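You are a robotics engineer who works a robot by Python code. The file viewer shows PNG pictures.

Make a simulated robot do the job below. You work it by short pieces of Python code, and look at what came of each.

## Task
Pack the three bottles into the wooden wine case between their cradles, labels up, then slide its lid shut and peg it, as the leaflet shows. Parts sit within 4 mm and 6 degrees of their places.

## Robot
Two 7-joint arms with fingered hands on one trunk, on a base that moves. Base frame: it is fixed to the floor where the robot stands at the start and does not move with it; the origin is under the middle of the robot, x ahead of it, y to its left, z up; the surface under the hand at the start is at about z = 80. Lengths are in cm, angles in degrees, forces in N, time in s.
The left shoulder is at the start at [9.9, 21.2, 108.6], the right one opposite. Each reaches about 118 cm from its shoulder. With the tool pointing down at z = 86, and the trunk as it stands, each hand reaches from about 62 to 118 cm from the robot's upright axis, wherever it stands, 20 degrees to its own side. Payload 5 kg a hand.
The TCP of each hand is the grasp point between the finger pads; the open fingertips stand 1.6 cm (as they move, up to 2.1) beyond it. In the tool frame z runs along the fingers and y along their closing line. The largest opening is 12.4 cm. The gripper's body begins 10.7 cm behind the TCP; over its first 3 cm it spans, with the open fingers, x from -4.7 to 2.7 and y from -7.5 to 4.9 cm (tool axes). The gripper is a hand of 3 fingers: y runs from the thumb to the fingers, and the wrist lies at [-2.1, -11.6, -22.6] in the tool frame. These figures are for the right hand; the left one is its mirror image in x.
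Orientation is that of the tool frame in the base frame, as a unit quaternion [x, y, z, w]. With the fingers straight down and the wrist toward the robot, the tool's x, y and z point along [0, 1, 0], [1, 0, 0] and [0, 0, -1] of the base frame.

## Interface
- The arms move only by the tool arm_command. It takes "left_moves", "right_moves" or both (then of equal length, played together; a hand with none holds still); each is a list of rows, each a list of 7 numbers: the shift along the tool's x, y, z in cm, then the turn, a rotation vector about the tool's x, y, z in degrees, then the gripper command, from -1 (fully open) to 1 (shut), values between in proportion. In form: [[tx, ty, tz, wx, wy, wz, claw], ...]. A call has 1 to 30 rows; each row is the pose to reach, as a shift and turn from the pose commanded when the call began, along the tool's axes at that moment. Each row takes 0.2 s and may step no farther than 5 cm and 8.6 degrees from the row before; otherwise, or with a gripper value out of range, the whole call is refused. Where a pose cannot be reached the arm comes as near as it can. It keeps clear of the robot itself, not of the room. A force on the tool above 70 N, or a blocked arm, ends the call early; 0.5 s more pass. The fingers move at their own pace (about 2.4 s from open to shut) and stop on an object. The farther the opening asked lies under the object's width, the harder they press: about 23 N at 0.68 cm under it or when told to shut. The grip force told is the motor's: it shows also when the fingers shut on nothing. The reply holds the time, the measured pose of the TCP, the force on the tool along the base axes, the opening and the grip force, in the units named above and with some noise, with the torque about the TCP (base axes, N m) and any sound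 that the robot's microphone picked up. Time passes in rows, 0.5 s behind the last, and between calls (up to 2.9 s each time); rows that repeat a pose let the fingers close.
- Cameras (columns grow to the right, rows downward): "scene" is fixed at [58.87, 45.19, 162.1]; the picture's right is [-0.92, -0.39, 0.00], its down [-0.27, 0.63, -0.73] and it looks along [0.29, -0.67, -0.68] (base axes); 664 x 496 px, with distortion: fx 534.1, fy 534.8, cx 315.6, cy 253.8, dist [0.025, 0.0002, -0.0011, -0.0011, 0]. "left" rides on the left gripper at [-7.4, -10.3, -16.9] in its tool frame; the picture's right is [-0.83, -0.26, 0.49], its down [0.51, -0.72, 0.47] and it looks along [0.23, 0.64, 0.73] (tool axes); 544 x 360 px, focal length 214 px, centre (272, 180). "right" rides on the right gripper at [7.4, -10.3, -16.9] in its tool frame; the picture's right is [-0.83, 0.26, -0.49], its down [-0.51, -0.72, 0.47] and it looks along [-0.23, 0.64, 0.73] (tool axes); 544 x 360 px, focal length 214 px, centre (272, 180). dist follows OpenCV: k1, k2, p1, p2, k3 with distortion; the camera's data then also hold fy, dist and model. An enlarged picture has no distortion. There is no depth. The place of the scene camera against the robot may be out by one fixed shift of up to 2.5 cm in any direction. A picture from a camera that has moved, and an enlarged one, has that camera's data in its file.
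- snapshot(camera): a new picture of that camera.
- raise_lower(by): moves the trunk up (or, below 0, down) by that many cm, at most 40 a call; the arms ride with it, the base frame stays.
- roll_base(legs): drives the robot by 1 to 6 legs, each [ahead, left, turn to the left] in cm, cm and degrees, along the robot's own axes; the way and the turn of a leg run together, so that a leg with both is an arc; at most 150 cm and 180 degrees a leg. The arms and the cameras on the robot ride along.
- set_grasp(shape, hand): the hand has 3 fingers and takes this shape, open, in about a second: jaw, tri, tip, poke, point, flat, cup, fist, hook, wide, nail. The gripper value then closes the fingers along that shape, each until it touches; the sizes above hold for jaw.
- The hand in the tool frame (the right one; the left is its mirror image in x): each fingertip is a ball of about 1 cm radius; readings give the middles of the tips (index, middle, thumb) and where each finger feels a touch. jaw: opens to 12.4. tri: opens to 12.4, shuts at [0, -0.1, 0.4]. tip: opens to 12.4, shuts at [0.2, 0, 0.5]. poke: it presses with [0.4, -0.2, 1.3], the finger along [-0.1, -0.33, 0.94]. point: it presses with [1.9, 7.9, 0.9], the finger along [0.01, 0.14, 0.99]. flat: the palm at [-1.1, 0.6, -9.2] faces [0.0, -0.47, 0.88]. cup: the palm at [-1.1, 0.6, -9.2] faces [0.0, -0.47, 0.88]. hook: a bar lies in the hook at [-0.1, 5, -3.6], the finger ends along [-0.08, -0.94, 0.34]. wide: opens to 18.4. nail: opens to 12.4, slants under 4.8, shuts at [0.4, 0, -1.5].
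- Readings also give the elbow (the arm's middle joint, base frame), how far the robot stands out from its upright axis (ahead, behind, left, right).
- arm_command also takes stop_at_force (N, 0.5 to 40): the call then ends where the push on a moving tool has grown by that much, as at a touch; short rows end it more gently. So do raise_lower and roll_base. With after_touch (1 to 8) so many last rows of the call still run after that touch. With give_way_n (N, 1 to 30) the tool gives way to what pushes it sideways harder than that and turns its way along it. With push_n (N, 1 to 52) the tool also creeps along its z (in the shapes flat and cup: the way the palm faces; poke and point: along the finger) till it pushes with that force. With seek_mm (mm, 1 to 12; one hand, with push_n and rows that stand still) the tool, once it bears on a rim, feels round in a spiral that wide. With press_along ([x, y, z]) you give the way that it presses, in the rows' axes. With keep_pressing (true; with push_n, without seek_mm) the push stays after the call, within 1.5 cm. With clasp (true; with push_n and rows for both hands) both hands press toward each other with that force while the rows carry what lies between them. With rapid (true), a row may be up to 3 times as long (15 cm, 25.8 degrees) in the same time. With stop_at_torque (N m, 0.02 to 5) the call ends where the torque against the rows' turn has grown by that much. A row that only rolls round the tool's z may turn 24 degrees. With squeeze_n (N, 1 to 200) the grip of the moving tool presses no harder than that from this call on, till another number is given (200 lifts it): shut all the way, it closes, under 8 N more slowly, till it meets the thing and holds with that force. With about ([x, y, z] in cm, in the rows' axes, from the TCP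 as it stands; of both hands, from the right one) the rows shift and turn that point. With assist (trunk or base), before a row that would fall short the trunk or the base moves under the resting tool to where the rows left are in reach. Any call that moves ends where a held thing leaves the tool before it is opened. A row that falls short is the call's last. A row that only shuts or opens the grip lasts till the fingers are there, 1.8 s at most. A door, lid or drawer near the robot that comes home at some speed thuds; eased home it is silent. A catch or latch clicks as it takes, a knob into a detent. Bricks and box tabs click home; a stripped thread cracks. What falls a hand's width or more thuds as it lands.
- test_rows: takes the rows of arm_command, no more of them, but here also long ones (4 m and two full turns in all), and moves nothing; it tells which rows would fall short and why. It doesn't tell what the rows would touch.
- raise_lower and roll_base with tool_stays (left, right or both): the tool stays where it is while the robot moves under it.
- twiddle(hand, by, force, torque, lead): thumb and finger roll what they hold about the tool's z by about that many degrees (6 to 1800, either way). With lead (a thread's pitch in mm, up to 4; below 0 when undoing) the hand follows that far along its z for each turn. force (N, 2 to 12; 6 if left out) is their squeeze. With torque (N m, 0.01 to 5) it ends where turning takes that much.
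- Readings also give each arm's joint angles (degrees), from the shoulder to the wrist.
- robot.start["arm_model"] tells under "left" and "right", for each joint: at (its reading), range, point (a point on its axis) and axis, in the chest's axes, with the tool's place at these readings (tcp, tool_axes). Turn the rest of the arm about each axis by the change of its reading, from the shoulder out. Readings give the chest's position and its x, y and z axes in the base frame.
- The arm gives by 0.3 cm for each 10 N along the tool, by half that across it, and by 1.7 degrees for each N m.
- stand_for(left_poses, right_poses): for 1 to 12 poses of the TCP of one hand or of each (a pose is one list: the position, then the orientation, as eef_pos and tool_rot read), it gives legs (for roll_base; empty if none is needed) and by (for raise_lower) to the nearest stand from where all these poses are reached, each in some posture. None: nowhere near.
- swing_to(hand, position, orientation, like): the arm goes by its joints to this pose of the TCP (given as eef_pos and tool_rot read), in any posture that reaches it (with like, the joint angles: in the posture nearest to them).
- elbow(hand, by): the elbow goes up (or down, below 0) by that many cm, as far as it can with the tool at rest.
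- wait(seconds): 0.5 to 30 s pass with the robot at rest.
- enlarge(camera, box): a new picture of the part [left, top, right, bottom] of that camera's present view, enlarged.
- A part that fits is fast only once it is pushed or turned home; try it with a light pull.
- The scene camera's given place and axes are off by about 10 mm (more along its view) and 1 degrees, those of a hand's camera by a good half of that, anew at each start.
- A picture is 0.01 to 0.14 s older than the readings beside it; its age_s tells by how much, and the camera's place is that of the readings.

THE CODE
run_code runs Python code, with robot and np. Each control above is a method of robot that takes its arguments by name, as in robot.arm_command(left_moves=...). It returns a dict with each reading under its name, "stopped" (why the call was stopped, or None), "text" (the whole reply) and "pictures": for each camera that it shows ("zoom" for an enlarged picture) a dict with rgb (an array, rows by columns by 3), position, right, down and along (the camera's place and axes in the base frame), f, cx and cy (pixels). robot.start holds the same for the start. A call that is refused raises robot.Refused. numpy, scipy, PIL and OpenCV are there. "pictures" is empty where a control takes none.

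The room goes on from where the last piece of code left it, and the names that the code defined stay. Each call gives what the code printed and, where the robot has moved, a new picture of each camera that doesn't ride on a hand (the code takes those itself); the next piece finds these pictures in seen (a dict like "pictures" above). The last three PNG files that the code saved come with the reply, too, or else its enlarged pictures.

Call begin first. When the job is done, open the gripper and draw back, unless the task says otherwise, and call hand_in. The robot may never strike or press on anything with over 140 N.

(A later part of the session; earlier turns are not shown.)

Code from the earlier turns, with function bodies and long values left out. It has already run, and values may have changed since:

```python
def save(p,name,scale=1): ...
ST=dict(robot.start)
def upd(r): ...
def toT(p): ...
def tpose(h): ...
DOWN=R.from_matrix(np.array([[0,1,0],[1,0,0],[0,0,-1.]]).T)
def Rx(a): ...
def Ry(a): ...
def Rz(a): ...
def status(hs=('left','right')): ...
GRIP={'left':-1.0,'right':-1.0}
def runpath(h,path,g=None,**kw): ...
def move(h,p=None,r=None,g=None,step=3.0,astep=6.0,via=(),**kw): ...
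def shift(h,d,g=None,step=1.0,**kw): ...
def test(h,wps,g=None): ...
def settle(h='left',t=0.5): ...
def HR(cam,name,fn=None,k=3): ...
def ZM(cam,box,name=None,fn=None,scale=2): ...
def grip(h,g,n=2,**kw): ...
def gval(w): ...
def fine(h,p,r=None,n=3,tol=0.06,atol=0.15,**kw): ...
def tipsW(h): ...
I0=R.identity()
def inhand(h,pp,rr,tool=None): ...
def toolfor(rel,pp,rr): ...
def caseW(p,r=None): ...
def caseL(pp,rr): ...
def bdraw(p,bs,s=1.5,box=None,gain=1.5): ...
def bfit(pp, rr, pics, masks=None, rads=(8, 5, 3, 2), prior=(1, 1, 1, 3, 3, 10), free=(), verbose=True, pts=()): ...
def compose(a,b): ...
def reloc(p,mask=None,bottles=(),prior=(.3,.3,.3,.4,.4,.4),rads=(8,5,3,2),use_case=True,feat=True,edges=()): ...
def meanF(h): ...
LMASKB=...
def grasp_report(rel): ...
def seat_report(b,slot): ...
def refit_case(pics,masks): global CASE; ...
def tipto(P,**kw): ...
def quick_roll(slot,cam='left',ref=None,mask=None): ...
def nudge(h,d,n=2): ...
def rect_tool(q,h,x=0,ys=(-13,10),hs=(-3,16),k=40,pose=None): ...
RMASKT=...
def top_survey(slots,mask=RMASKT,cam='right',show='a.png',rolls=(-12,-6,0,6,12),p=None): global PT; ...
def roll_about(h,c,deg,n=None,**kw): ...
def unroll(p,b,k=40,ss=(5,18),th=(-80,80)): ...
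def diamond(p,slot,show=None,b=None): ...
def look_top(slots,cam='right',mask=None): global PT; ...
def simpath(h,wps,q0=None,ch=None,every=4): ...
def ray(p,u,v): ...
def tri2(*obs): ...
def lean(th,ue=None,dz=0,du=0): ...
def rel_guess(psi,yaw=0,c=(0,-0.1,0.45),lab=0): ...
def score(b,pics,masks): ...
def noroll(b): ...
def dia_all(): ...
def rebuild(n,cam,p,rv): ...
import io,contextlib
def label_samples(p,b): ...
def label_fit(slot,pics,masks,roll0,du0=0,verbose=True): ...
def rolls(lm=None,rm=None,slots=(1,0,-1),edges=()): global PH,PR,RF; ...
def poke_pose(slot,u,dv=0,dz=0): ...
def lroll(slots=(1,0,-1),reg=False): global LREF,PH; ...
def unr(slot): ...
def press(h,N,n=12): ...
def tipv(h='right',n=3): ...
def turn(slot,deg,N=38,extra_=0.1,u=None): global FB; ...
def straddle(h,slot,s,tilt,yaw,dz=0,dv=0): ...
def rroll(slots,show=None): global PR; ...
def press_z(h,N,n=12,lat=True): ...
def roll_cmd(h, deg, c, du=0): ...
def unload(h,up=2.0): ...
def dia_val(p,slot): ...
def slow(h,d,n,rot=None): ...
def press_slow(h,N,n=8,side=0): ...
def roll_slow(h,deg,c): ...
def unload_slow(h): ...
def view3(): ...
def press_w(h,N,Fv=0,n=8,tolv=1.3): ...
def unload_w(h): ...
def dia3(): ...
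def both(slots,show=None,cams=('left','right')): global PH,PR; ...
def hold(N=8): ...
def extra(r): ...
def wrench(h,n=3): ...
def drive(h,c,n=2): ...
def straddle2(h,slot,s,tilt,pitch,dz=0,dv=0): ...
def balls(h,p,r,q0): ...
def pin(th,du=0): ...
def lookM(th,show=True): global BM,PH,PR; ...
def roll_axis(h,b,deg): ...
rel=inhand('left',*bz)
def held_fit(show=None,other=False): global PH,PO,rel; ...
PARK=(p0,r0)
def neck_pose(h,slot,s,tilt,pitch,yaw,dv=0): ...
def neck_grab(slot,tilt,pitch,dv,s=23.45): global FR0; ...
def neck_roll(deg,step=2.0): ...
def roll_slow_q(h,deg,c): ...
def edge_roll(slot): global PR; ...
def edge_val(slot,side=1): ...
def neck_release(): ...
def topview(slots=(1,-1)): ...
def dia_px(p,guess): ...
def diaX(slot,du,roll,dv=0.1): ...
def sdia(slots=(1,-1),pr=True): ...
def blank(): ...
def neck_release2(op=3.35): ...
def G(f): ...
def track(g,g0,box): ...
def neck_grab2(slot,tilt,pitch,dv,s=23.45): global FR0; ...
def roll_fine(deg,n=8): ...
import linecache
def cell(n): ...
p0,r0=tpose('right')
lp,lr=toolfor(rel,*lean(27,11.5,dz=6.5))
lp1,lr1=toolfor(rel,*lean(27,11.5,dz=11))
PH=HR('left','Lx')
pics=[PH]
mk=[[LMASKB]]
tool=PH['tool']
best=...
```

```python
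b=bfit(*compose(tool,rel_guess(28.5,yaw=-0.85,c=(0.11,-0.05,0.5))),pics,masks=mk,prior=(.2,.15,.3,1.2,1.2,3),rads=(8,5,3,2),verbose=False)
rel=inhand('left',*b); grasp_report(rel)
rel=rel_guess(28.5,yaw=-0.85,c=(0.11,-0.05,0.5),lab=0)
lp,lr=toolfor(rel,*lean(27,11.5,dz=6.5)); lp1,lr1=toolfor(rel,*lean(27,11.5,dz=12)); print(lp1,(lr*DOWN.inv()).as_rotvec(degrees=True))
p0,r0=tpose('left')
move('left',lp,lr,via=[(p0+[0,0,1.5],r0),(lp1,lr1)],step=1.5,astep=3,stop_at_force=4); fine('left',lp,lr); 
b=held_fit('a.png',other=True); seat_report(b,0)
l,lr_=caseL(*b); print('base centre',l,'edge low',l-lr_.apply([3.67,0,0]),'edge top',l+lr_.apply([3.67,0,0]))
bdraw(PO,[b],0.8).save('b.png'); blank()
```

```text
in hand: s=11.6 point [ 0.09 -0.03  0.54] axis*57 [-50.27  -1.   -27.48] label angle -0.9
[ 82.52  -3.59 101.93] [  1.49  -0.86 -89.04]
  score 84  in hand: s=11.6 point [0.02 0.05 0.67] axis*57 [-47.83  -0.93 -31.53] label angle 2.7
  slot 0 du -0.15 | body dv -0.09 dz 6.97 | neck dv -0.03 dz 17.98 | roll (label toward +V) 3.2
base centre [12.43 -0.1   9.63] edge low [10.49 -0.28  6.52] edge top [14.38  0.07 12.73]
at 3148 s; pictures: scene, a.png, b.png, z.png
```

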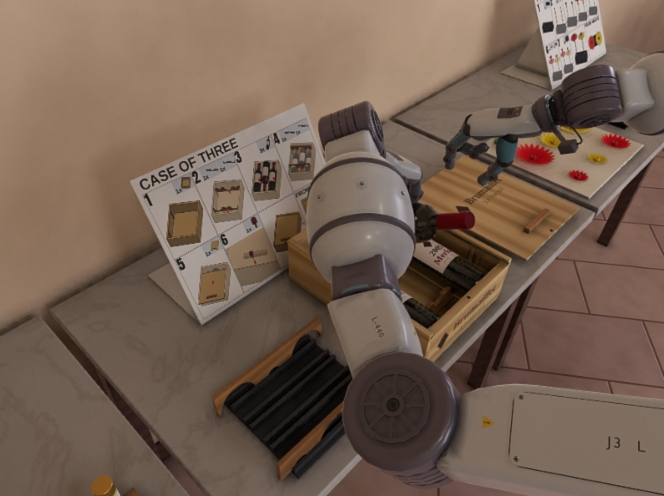

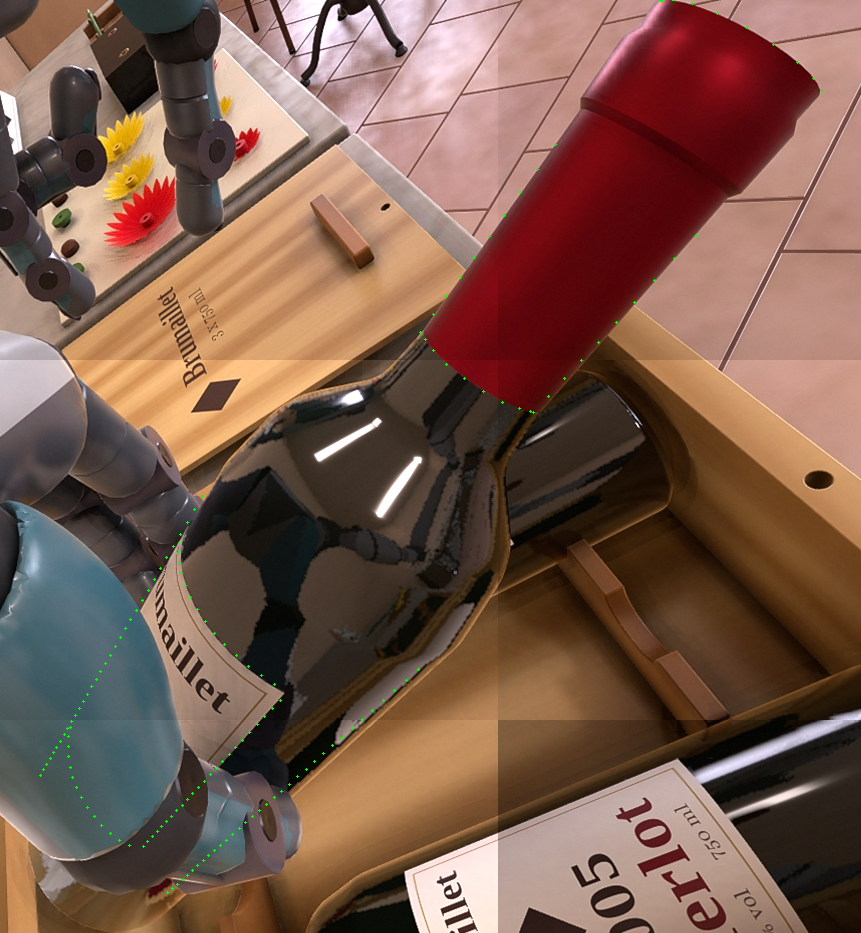

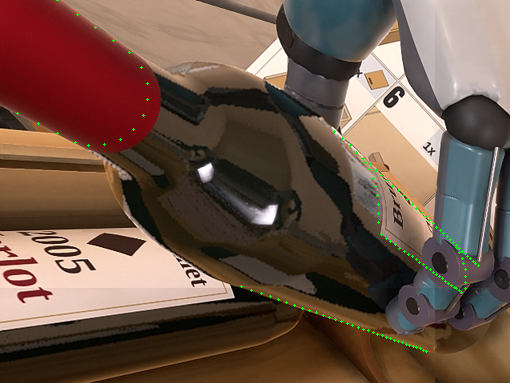

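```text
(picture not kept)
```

```python
def rep(b):
    l,lr_=caseL(*b); print('pitch %.1f'%np.degrees(np.arcsin(lr_.apply([0,0,1])[2])),'base centre',l,'edge low',l-lr_.apply([3.67,0,0]),'edge top',l+lr_.apply([3.67,0,0]),'neck v %.2f'%(l+lr_.apply([0,0,27]))[1])
F0=meanF('left')
ax=rel[1].apply([0,0,1]); rel=(rel[0],rel[1]*Rz(-2.0))
bp,br=lean(25.5,11.75,dz=1.8); lp,lr=toolfor(rel,bp+[0,0.08,0],br); print(lp,(lr*DOWN.inv()).as_rotvec(degrees=True))
move('left',lp,lr,step=0.8,astep=1.5,stop_at_force=2.5); print(meanF('left')-F0,ST['left_touch'])
b=held_fit('a.png',other=True); rep(b); bdraw(PO,[b],0.8).save('b.png'); blank()
```

```text
[82.55 -3.42 91.57] [  7.02  -5.36 -89.16]
[-0.17 -0.03 -0.15] [[-0.83, 3.57, 0.46], [1.39, 3.2, 0.8], [-0.04, -3.69, 0.53]]
  score 91  in hand: s=11.6 point [-0.09  0.01  0.68] axis*57 [-47.12   0.23 -32.61] label angle 0.3
pitch 26.7 base centre [13.09  0.33  5.81] edge low [11.45  0.34  2.54] edge top [14.74  0.31  9.09] neck v -0.32
at 3152 s; pictures: scene, a.png, b.png, z.png
```

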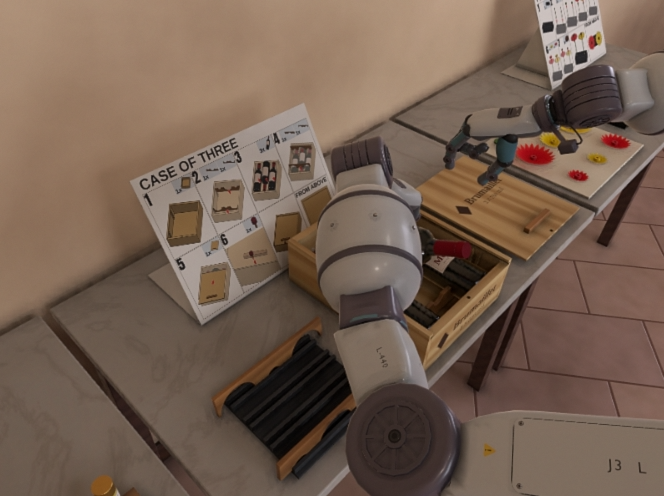

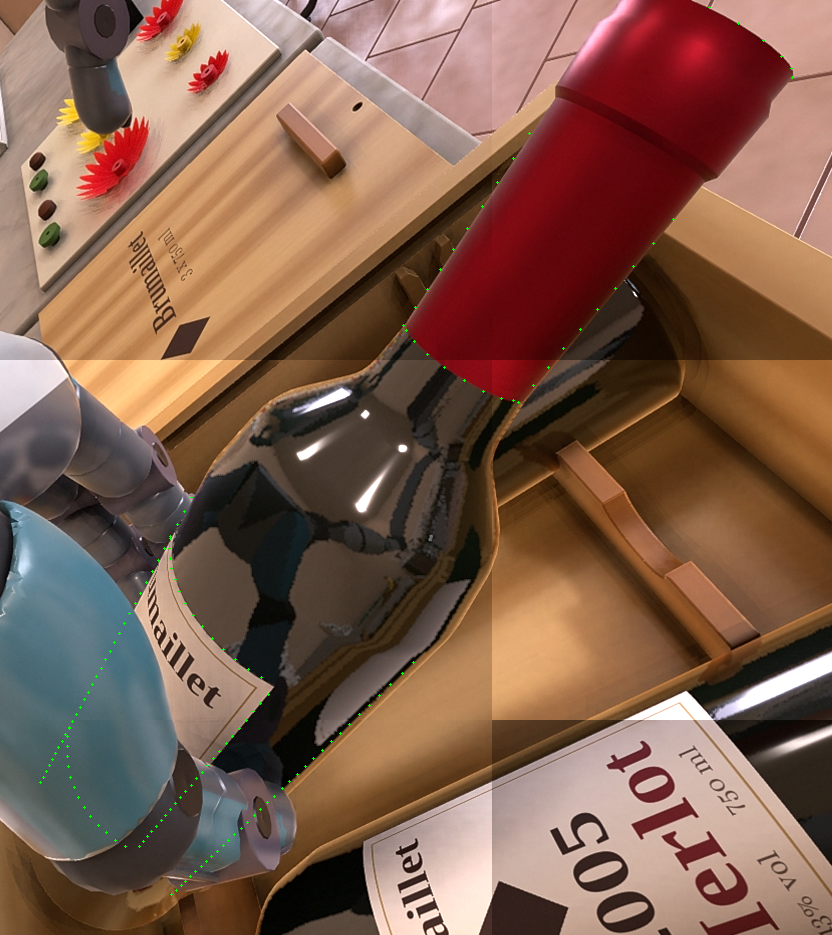

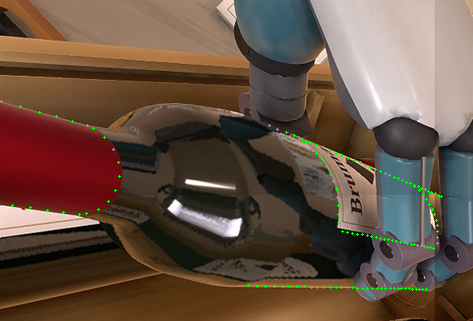

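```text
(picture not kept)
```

```python
p0,r0=tpose('left')
move('left',p0+[0.35,-0.14,-1.2],r0,step=0.3,stop_at_force=2); print(meanF('left')-F0,tpose('left')[0])
for i in range(7):
    F_=nudge('left',[0,0,-0.13])-F0; print(F_,tpose('left')[0],toT(ST['left_ft_torque']))
    if F_[2]>0.6: break
b=held_fit('a.png',other=True); rep(b); seat_report(b,0); dia3()
print([caseL(t,I0)[0].round(2) for t in tipsW('left')]); blank()
```

```text
[-0.05 -0.01 -0.31] [82.83 -3.68 90.41]
[-0.37  0.18 -0.29] [82.82 -3.57 90.31] [-0.02  0.01  0.  ]
[-0.09  0.19  0.04] [82.8  -3.6  90.02] [-0.03 -0.03 -0.04]
[-0.46  0.49  0.71] [82.76 -3.71 90.1 ] [-0.06  0.01 -0.04]
  score 103  in hand: s=11.6 point [0.04 0.01 0.8 ] axis*57 [-47.51  -0.28 -32.04] label angle 0.8
pitch 25.9 base centre [13.53  0.02  4.35] edge low [11.93  0.01  1.05] edge top [15.14  0.04  7.65] neck v -0.39
  slot 0 du 0.18 | body dv -0.05 dz 1.27 | neck dv -0.36 dz 10.32 | roll (label toward +V) 0.3
    diamonds {'l1': 11.1, 'r1': 4.3, 'r-1': 10.4}
[array([ 2.16, -4.2 ,  9.42]), array([ 4.54, -3.97,  9.84]), array([2.95, 4.22, 9.87])]
at 3158 s; pictures: scene, a.png, z.png
```

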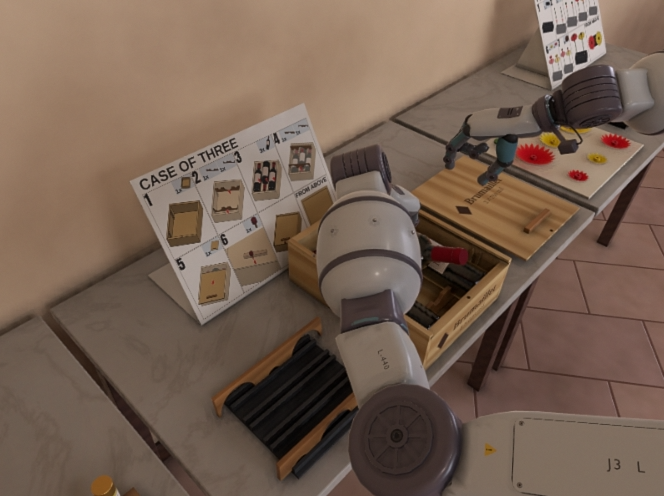

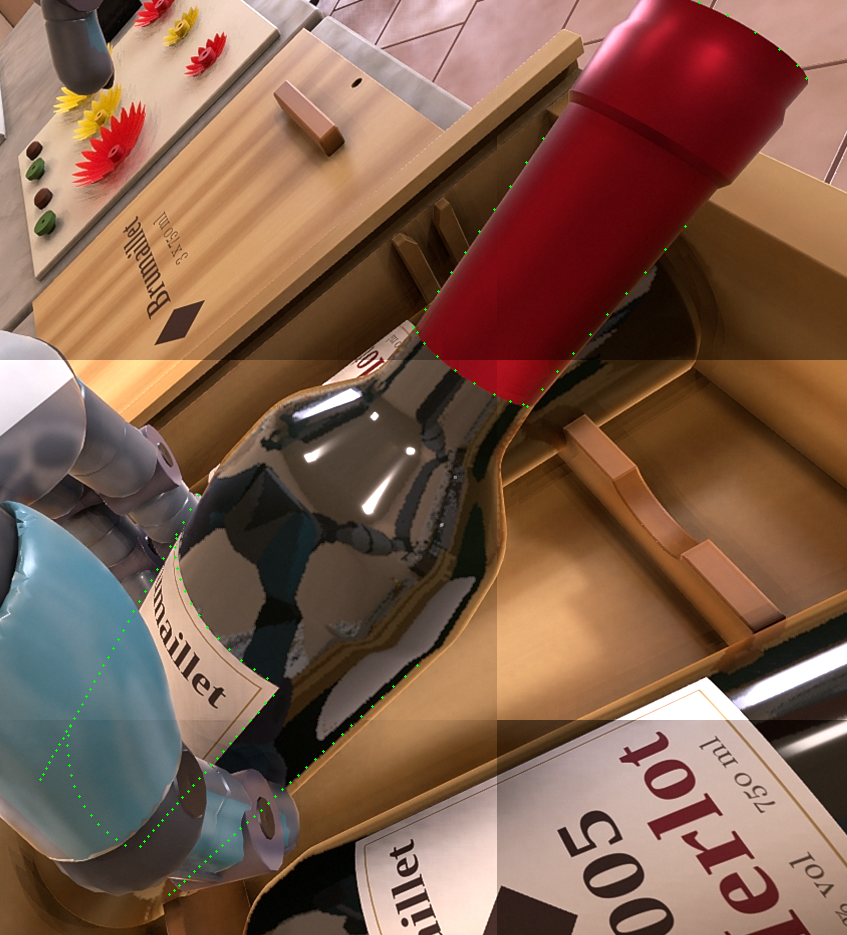

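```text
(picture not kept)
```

```python
BM=b; nk=b[0]+b[1].apply([0,0,27.1]); print('neck',nk)
rn=Ry(-3)*Rx(-1.5)*Rz(90)*DOWN
pn=nk-rn.apply([0.04,-0.1,0.48])
move('right',pn+[0,0,5],rn,via=[([67,-20,105],Rz(70)*DOWN),(pn+[0,0,8],rn)],step=2.5,stop_at_force=6)
fine('right',pn+[0,0,5],rn); settle(); status()
b=held_fit('a.png',other=True); rep(b); print('neck',b[0]+b[1].apply([0,0,27.1])); bdraw(PO,[b],1.0).save('b.png'); print(PO['tool_true'][0]-PO['tool'][0],PH['tool_true'][0]-PH['tool'][0]); blank()
```

```text
neck [68.97 -3.97 96.08]
left p [82.77 -3.68 90.11] rv/DOWN [  7.18  -5.49 -88.92] F [  0.19   0.07 -10.6 ] T [-0.03 -0.06 -0.05] open 6.04 grip 23.2
    q [83.0, 26.8, -61.3, 80.8, 82.0, -67.7, -49.3] elbow [ 48.31  36.46 108.48]
right p [ 69.16  -3.86 101.68] rv/DOWN [-3.68 -1.34 90.01] F [0.32 0.02 0.3 ] T [ 0.04 -0.01  0.02] open 4.93 grip 0.0
    q [100.1, 40.0, -78.4, 105.2, 95.6, -62.8, -30.1] elbow [ 47.28 -52.84 120.88]
  score 79  in hand: s=11.6 point [ 0.07 -0.02  0.82] axis*57 [-47.77   0.07 -31.64] label angle 1.1
pitch 25.4 base centre [13.62  0.12  4.43] edge low [12.05  0.09  1.12] edge top [15.19  0.16  7.75] neck v -0.45
neck [68.96 -4.03 95.96]
[ 0.06 -0.13  0.02] [ 0.08 -0.06 -0.05]
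at 3174 s; pictures: scene, a.png, b.png, z.png
```

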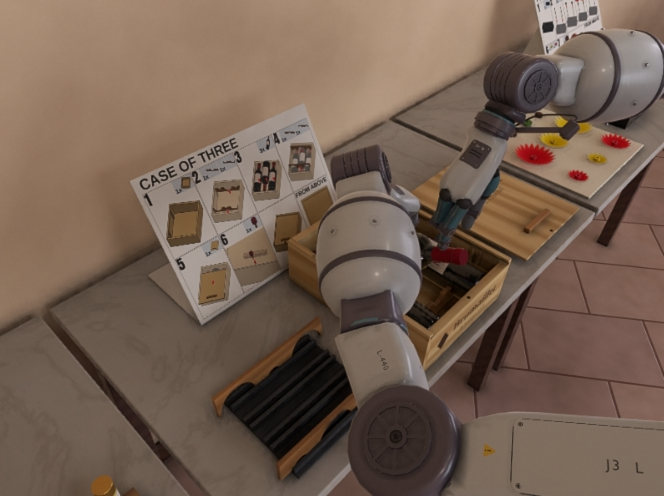

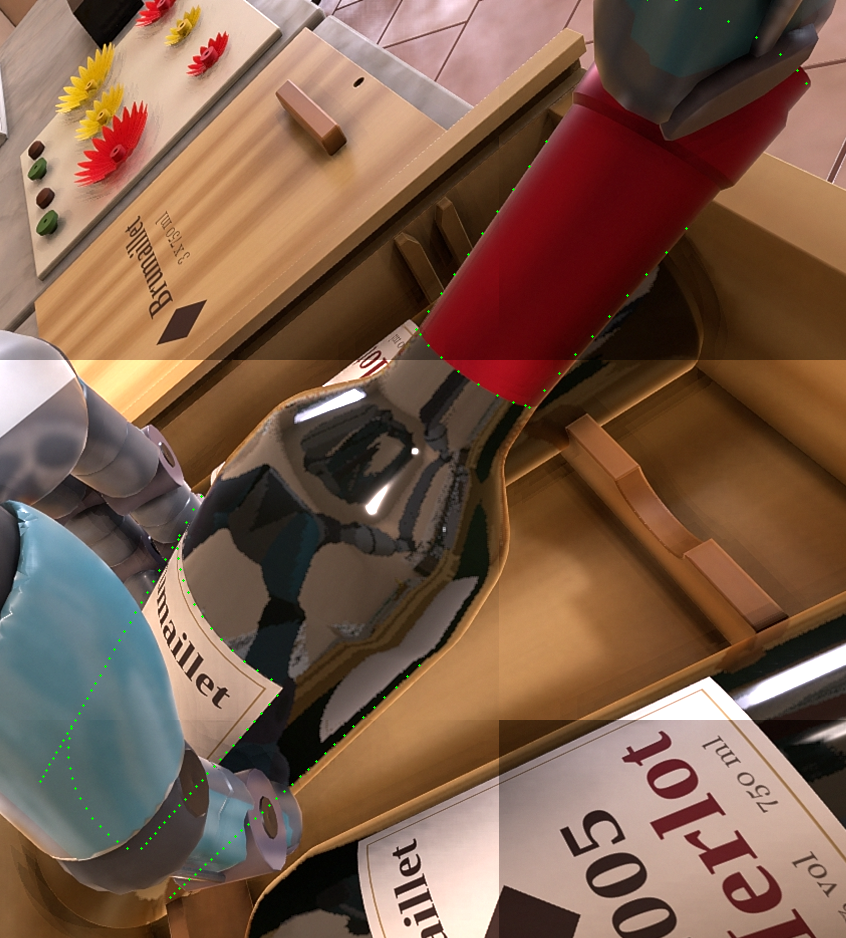

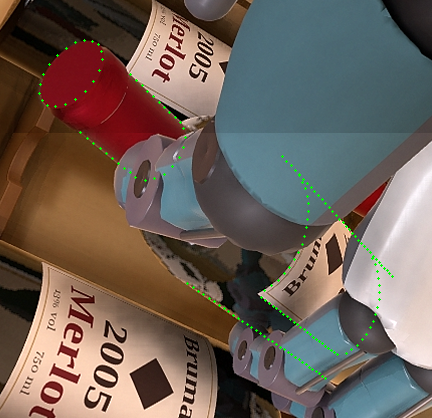

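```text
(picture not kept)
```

```python
BM=b; nk=np.array([68.93,-3.94,95.9]); pn=nk-rn.apply([0.04,-0.1,0.48])
FR0=meanF('right'); FL0=toT(ST['left_mean force'])
move('right',pn,rn,step=1.0,stop_at_force=3)
if not ST['stopped']:
    fine('right',pn,rn); grip('right',gval(3.6),3)
    grip('right',1,7,squeeze_n=3); print(meanF('right')-FR0,toT(ST['left_mean force'])-FL0,ST['right_touch'],ST['right_fingertips'])
status('right'.split()); ZM('left',[330,0,544,142],fn='a.png'); blank()
```

```text
right opening 3.29 grip 0.0 tips [[0.14, 2.81, 0.51], [-1.28, -0.36, -5.66], [-0.03, -2.93, 0.4]] 
right opening 2.13 grip 3.1 tips [[0.18, 2.17, 0.6], [-1.35, -0.4, -6.35], [-0.02, -2.26, 0.4]] 
[-0.68 -0.75 -0.34] [0.26 0.22 0.85] [[0.09, 1.5, 0.46], None, [-0.01, -1.5, 0.28]] [[0.18, 2.17, 0.6], [-1.35, -0.4, -6.35], [-0.02, -2.26, 0.4]]
right p [68.9  -3.97 96.35] rv/DOWN [-3.79 -1.73 89.64] F [ 0.03 -1.17 -0.3 ] T [ 0.05  0.01 -0.07] open 2.13 grip 3.3
    q [95.8, 40.0, -80.0, 104.6, 91.9, -59.4, -31.5] elbow [ 46.36 -52.75 118.27]
at 3183 s; pictures: scene, a.png, z.png
```

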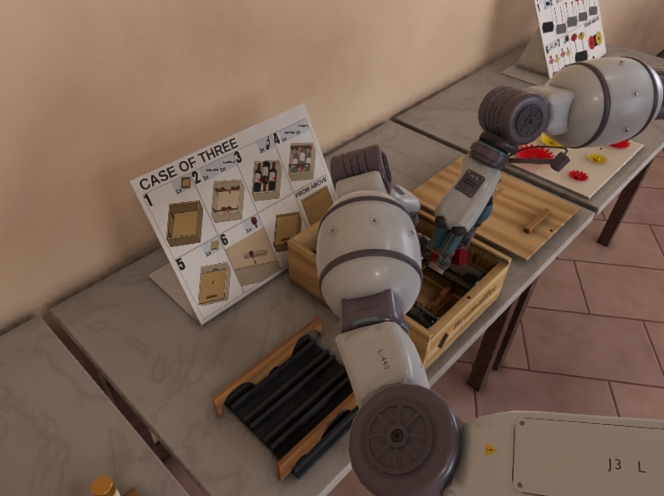

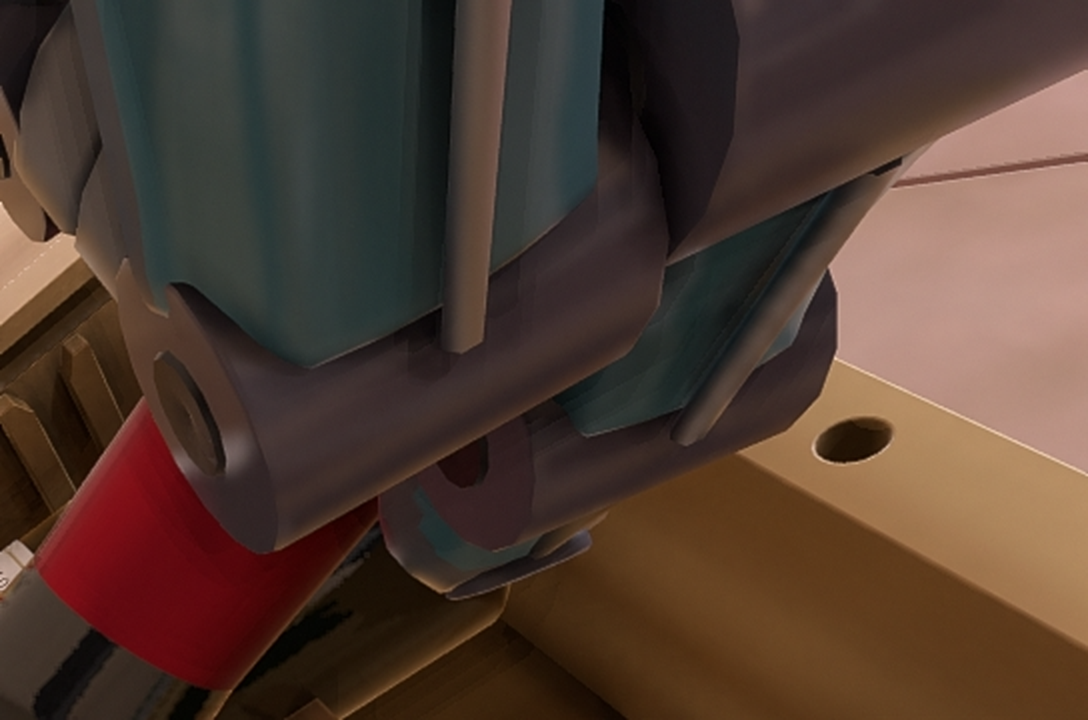

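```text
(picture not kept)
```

```python
grip('right',1,7,squeeze_n=200); print(meanF('right')-FR0,toT(ST['left_mean force']),ST['right_touch'])
for sq in (10,4):
    grip('left',1,4,squeeze_n=sq); print(meanF('right')-FR0,toT(ST['left_mean force']),ST['right_touch'])
grip('left',gval(7.75),4); print(meanF('right')-FR0,toT(ST['left_mean force']),ST['right_touch'],ST['left_touch'])
p0,r0=tpose('left'); move('left',p0+[0.8,0,3],r0,step=0.8,stop_at_force=3); print(ST['left_touch'])
move('left',p0+[2,0,9],r0,step=1.5,stop_at_force=4)
print(meanF('right')-FR0,ST['right_touch']); status()
sP=27.1; lookM(25); blank()
```

```text
right opening 1.97 grip 23.2 tips [[0.5, 2.02, 0.47], [-1.25, -0.31, -6.94], [0.12, -2.18, 0.37]] 
[ 1.65 -1.43 -0.11] [ -1.18   1.01 -10.21] [[0.46, 1.36, 0.41], None, [0.09, -1.4, 0.2]]
left opening 6.17 grip 10.1 tips [[-0.82, 4.1, 0.56], [1.48, 3.83, 0.51], [-0.1, -4.51, 0.37]] 
[ 2.22 -0.06 -0.14] [-1.4   0.57 -7.9 ] [[0.44, 1.32, 0.47], None, [0.19, -1.41, 0.17]]
left opening 6.51 grip 4.2 tips [[-0.74, 4.28, 0.45], [1.54, 3.94, 0.37], [0.0, -4.53, 0.43]] 
[ 2.08  0.4  -0.24] [-0.66 -0.4  -4.24] [[0.41, 1.48, 0.54], None, [0.19, -1.34, 0.17]]
left opening 7.81 grip 0.1 tips [[-0.82, 4.8, 0.53], [1.56, 4.76, 0.45], [-0.05, -5.03, 0.4]] 
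[ 2.09  0.39 -0.08] [-0.39 -0.08 -0.04] [[0.41, 1.43, 0.52], None, [0.21, -1.38, 0.23]] None
None
[ 1.53  0.71 -0.43] [[0.3, 1.38, 0.53], None, [0.24, -1.43, 0.23]]
left p [84.94 -3.66 99.37] rv/DOWN [  7.07  -5.42 -88.92] F [ 0.76 -0.02  0.1 ] T [-0.01  0.01  0.01] open 7.81 grip 0.1
    q [89.0, 25.5, -59.3, 78.9, 84.9, -73.4, -47.7] elbow [ 50.47  35.64 112.48]
right p [68.9  -3.84 96.06] rv/DOWN [-3.76 -1.91 90.23] F [ 0.86  0.55 -0.2 ] T [ 0.09 -0.03  0.08] open 1.92 grip 23.7
    q [95.6, 39.9, -79.9, 104.3, 92.3, -59.3, -32.4] elbow [ 46.52 -52.58 118.05]
  slot 0 du 0.14 | body dv -0.03 dz 1.11 | neck dv -0.27 dz 10.31 | roll (label toward +V) -2.7
  score 166 pitch 26.4 base [13.45  0.02  4.15] top edge u 15.08 lip low [-13.84  -0.25  15.97] pinch in bottle [-0.41 -0.1  27.15]
  slot 0 diamond: du 0.03 roll -1.5 area 2.34
  slot 0 diamond: du 0.11 roll 32.7 area 2.85
    diamonds {'l1': 11.2, 'l-1': 8.1, 'r0': -34.2, 'r-1': 7.9}
at 3198 s; pictures: scene, a.png, z.png
```

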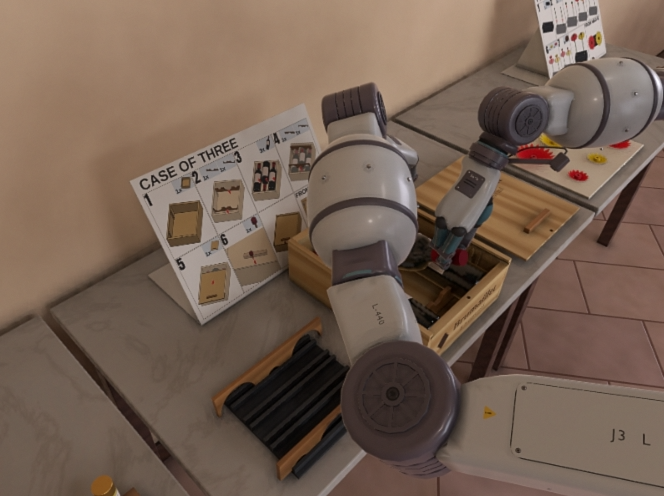

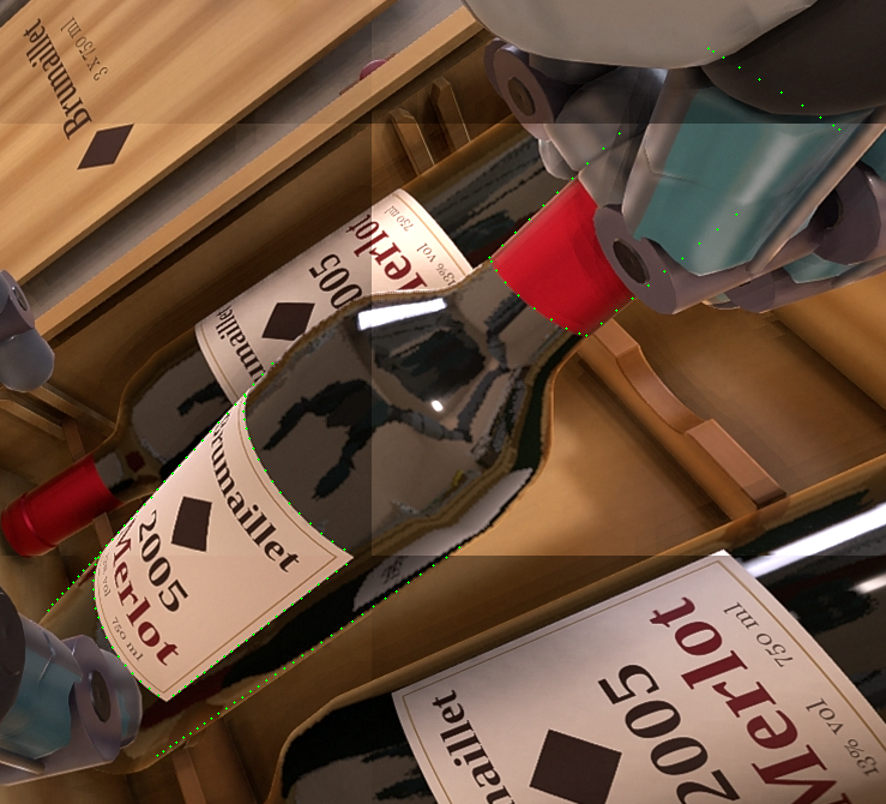

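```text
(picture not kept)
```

```python
tp=tipsW('right'); cpin=(tp[0]+tp[2])/2; offp=tpose('right')[0]-cpin; rn=tpose('right')[1]; sP=27.15; print(offp)
def pin(th,du=0):
    bb=lean(th,du=du); return bb[0]+bb[1].apply([-0.35,0,sP])+offp+[0,0.05,0]
print(tpose('right')[0],pin(26.4,.63))
seq=((26,.61),(25,.58),(24,.54),(23,.5),(22,.4),(21,.3),(20,.22),(19,.16),(18,.1),(17,.05),(16,0),(16,0))
runpath('right',[(pin(t,du)+[0,-0.3*max(0,(t-18)/8),0],rn) for t,du in seq],stop_at_force=7)
print(meanF('right')-FR0,ST['right_touch']); status(['right']); lookM(16); blank()
```

```text
[0.16 0.1  0.48]
[68.91 -3.85 96.21] [68.95 -3.43 96.27]
[-0.89  0.   -0.24] [[0.2, 1.45, 0.41], None, [0.08, -1.35, 0.27]]
right p [67.8  -3.31 91.94] rv/DOWN [-4.11 -1.98 89.99] F [-0.34 -0.24 -0.1 ] T [ 0.01 -0.14  0.01] open 1.8 grip 23.5
    q [92.3, 39.8, -81.1, 104.8, 88.7, -56.8, -32.0] elbow [ 45.71 -52.31 115.86]
  slot 0 du -0.24 | body dv -0.08 dz 0.42 | neck dv -0.01 dz 6.24 | roll (label toward +V) -2.1
  score 176 pitch 16.3 base [14.02 -0.09  4.2 ] top edge u 15.04 lip low [-14.92   0.06  11.07] pinch in bottle [-0.28  0.18 27.22]
  slot 0 diamond: du 0.05 roll -0.9 area 2.35
  slot 0 diamond: du 0.09 roll -0.3 area 2.44
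    diamonds {'l1': 10.2, 'l-1': 8.1, 'r-1': 8.0}
at 3202 s; pictures: scene, a.png, z.png
```

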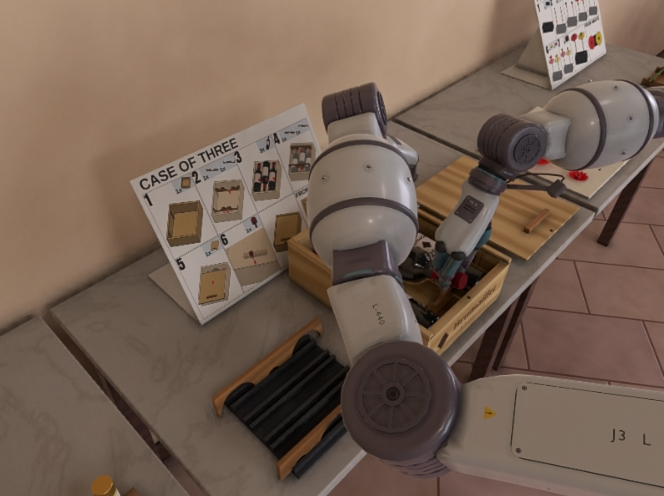

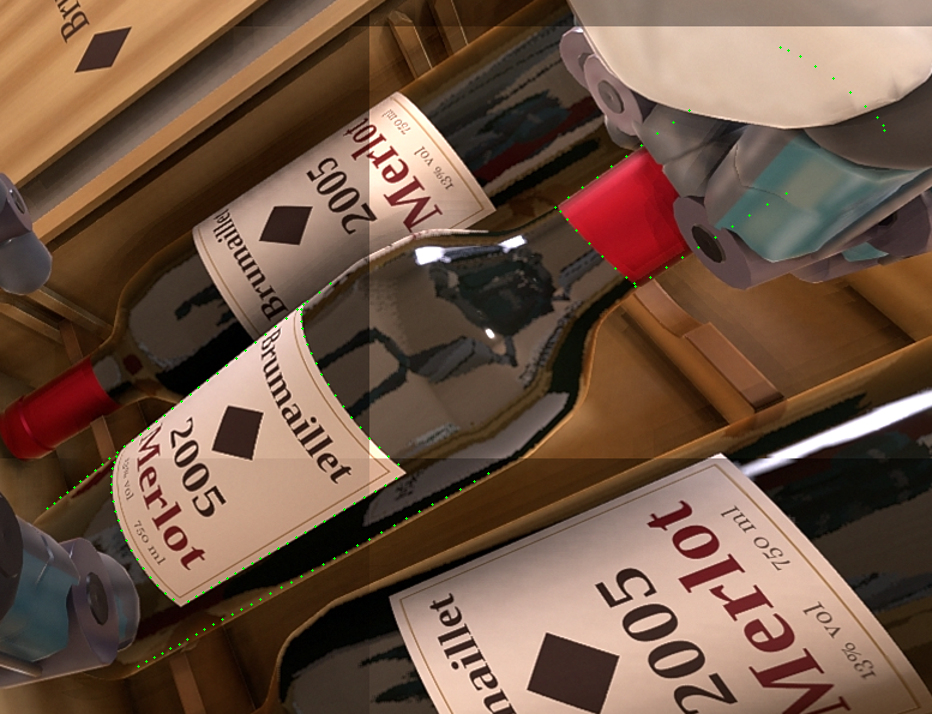

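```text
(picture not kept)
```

```python
runpath('right',[(pin(t)+[0,-0.08,0],rn) for t in list(np.arange(15,6.9,-1))+[7]],stop_at_force=3)
print(meanF('right')-FR0,ST['right_touch'],tpose('right')[0])
if not ST['stopped']:
    runpath('right',[(pin(t)+[0,-0.08,0],rn) for t in (6,5,4,3,2.5,2,2)],stop_at_force=2.5); print(meanF('right')-FR0,ST['right_touch'])
status(['right']); lookM(2); blank()
```

```text
[-2.76 -0.73  0.1 ] [[0.13, 1.42, 0.47], None, [0.14, -1.42, 0.21]] [67.54 -3.76 87.91]
[-4.11 -0.16 -0.45] [[0.16, 1.31, 0.55], None, [0.12, -1.34, 0.18]]
right p [67.66 -3.28 85.8 ] rv/DOWN [-3.87 -1.84 90.34] F [-4.34  0.11  0.6 ] T [-0.02 -0.15 -0.08] open 1.88 grip 22.5
    q [88.3, 38.9, -82.9, 102.1, 86.2, -53.3, -34.7] elbow [ 45.19 -52.07 113.26]
  slot 0 du -0.11 | body dv 0.07 dz 0.01 | neck dv 0.03 dz 0.79 | roll (label toward +V) -0.7
  score 160 pitch 2.2 base [14.73  0.08  4.87] top edge u 14.87 lip low [-15.     0.05   4.47] pinch in bottle [-0.48  0.14 27.04]
  slot 0 diamond: du 0.02 roll 0.4 area 2.33
  slot 0 diamond: du 0.17 roll -1.7 area 2.39
    diamonds {'l1': 10.2, 'l0': -0.6, 'l-1': 8.2}
at 3207 s; pictures: scene, a.png, z.png
```

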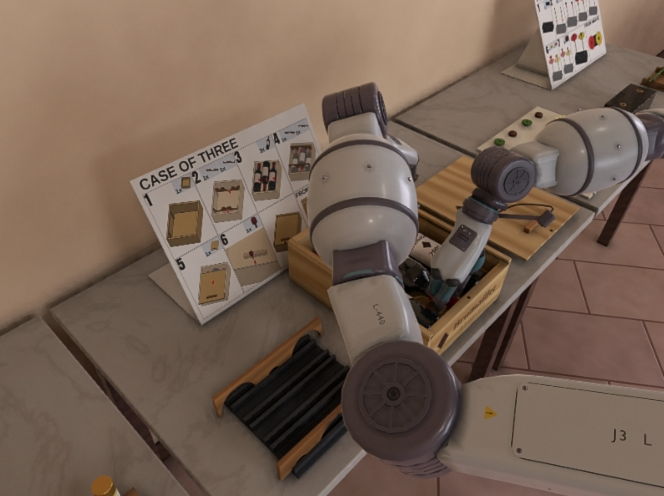

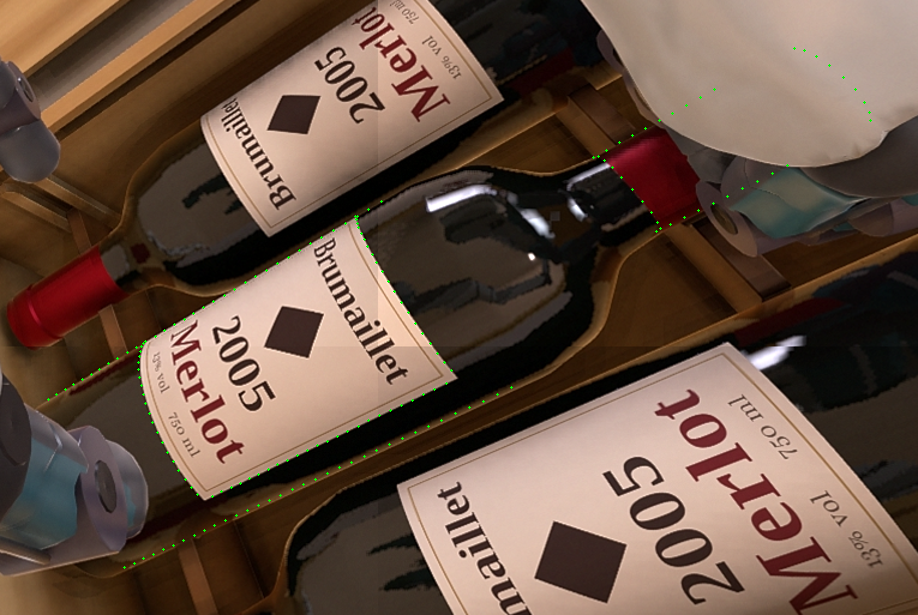

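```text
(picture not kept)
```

```python
Fb=meanF('right')
for i in range(8):
    slow('right',[0,0,-0.15],4); F_=meanF('right'); print(F_,tpose('right')[0],ST['right_touch'])
    if F_[2]-Fb[2]>2.0: break
lookM(0); blank()
```

```text
[-4.24 -1.09 -0.16] [67.57 -3.49 85.61] [[0.17, 1.36, 0.46], None, [0.09, -1.41, 0.24]]
[-2.06 -1.17  0.19] [67.58 -3.28 85.49] [[0.27, 1.35, 0.51], None, [0.03, -1.42, 0.13]]
[-3.42 -0.84 -0.13] [67.47 -3.36 85.37] [[0.27, 1.37, 0.56], None, [-0.01, -1.4, 0.27]]
[-3.43 -0.97  0.18] [67.45 -3.41 85.2 ] [[0.31, 1.4, 0.49], None, [-0.03, -1.35, 0.24]]
[-3.92 -0.69 -0.1 ] [67.66 -3.44 85.1 ] [[0.22, 1.38, 0.54], None, [0.08, -1.54, 0.31]]
[-2.69 -1.29  0.03] [67.53 -3.34 85.07] [[0.27, 1.44, 0.39], None, [0.02, -1.49, 0.15]]
[-2.   -1.57  2.96] [67.57 -3.31 85.04] [[0.26, 1.37, 0.41], None, [-0.03, -1.43, 0.2]]
  slot 0 du -0.01 | body dv 0.05 dz -0.06 | neck dv 0.05 dz 0.07 | roll (label toward +V) -0.5
  score 167 pitch 0.4 base [14.84  0.05  4.94] top edge u 14.86 lip low [-14.87   0.06   3.6 ] pinch in bottle [-0.55 -0.02 27.21]
  slot 0 diamond: du 0.02 roll 0.4 area 2.34
  slot 0 diamond: du 0.19 roll -1.3 area 2.42
    diamonds {'l1': 10.3, 'l0': 1.3, 'l-1': 9.1, 'r0': -0.6}
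at 3222 s; pictures: scene, a.png, z.png
```

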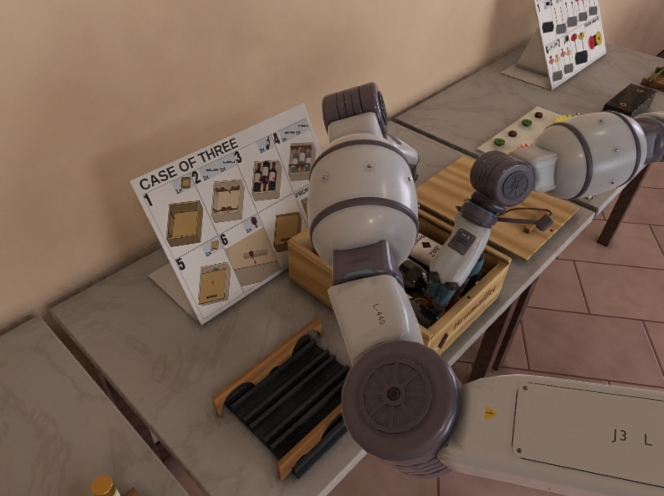

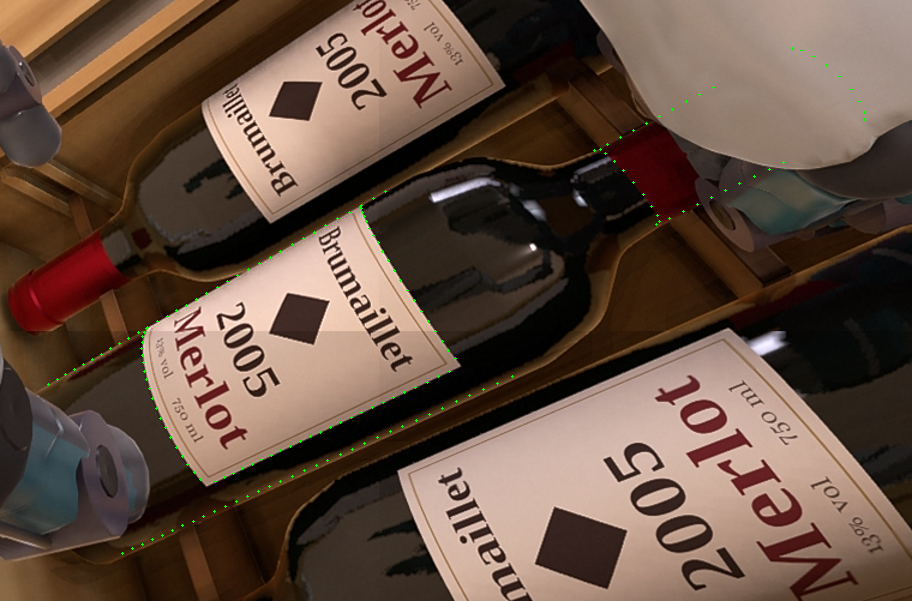

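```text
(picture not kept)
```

```python
shift('left',[0,0,2],step=1)
r=upd(robot.set_grasp(shape='wide',hand='left')); GRIP['left']=-1; print(ST['left_opening'],ST['left_fingertips'])
for g in (-0.6,-0.5):
    grip('left',g,4)
print(tipsW('left')); status(); blank()
```

```text
17.56 [[-0.8, 9.88, -1.7], [1.63, 9.75, -1.36], [-0.1, -10.23, -1.73]]
left opening 14.72 grip 0.1 tips [[-0.94, 8.3, -0.24], [1.56, 8.31, -0.24], [-0.16, -8.38, -0.47]] 
left opening 13.71 grip 0.1 tips [[-0.93, 7.84, 0.01], [1.44, 7.91, 0.08], [-0.02, -7.96, -0.12]] 
[[ 84.15 -11.47 100.92]
 [ 86.51 -11.5  101.17]
 [ 84.76   4.34 101.44]]
left p [ 84.94  -3.62 101.19] rv/DOWN [  7.07  -5.42 -88.92] F [ 0.3  -0.21 -0.8 ] T [-0.01 -0.    0.02] open 13.71 grip 0.1
    q [90.0, 25.4, -58.7, 79.1, 85.3, -74.6, -47.1] elbow [ 50.88  35.42 113.62]
right p [67.69 -3.38 85.08] rv/DOWN [-3.76 -1.91 90.  ] F [-0.02 -0.22  2.9 ] T [-0.   -0.15 -0.23] open 1.89 grip 22.7
    q [87.6, 38.7, -82.9, 101.6, 85.7, -52.8, -34.9] elbow [ 44.99 -52.03 112.84]
at 3230 s; pictures: scene, z.png
```

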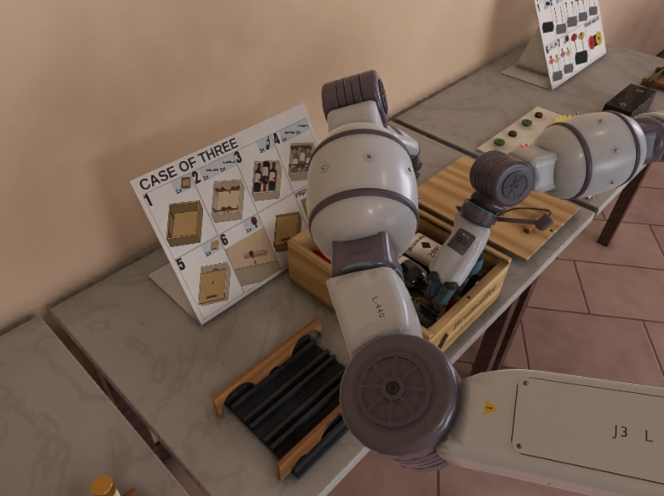

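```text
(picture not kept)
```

```python
rl=Ry(3)*Rx(-0.5)*Rz(-90)*DOWN
tgt=caseW([1.3,0.15,9.62])[0]; print(tgt,[caseL(tgt+rl.apply(t),I0)[0].round(2) for t in ST['left_fingertips']])
move('left',tgt+[0,0,1.5],rl,via=[(tgt+[0,0,8],rl)],step=1.5,astep=3,stop_at_force=3); fine('left',tgt+[0,0,1.5],rl); settle()
print([caseL(t,I0)[0].round(2) for t in tipsW('left')])
with contextlib.redirect_stdout(io.StringIO()): PH=reloc(HR('left','Lx'),[LMASKB],rads=(6,4,3,2),feat=False,prior=(.25,.25,.25,.2,.2,.2)); PR=reloc(HR('right','Rx'),[RMASKT],rads=(6,4,3,2),feat=False,prior=(.25,.25,.25,.2,.2,.2))
dia3(); save(PH,'a.png',0.7); save(PR,'b.png',0.7); blank()
```

```text
81.10946848224285 [array([ 0.64, 76.81,  1.32]), array([ 3.  , 76.73,  1.12]), array([ 1.61, 92.61,  1.26])]
  >> left hand out of reach, approached as far as the arm can: row 13 (row 13: the arm is stretched; short by 0.3 cm and 0.0 degrees)
  >> left hand out of reach, approached as far as the arm can: row 2 (row 2: the arm is stretched; short by 0.6 cm and 0.0 degrees)
  off by [  1.15 -23.47   9.24] 3.5
  >> left hand out of reach, approached as far as the arm can: row 2 (row 2: the arm is stretched; short by 0.8 cm and 0.0 degrees)
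  >> left hand out of reach, approached as far as the arm can: row 2 (row 2: the arm is stretched; short by 0.7 cm and 0.0 degrees)
  >> left hand out of reach, approached as far as the arm can: row 2 (row 2: the arm is stretched; short by 0.8 cm and 0.0 degrees)
[array([ 1.46, 53.84, 11.91]), array([ 3.83, 53.77, 11.86]), array([ 2.34, 69.64, 12.03])]
    diamonds {'r0': -0.3}
at 3260 s; pictures: scene, a.png, b.png, z.png
```

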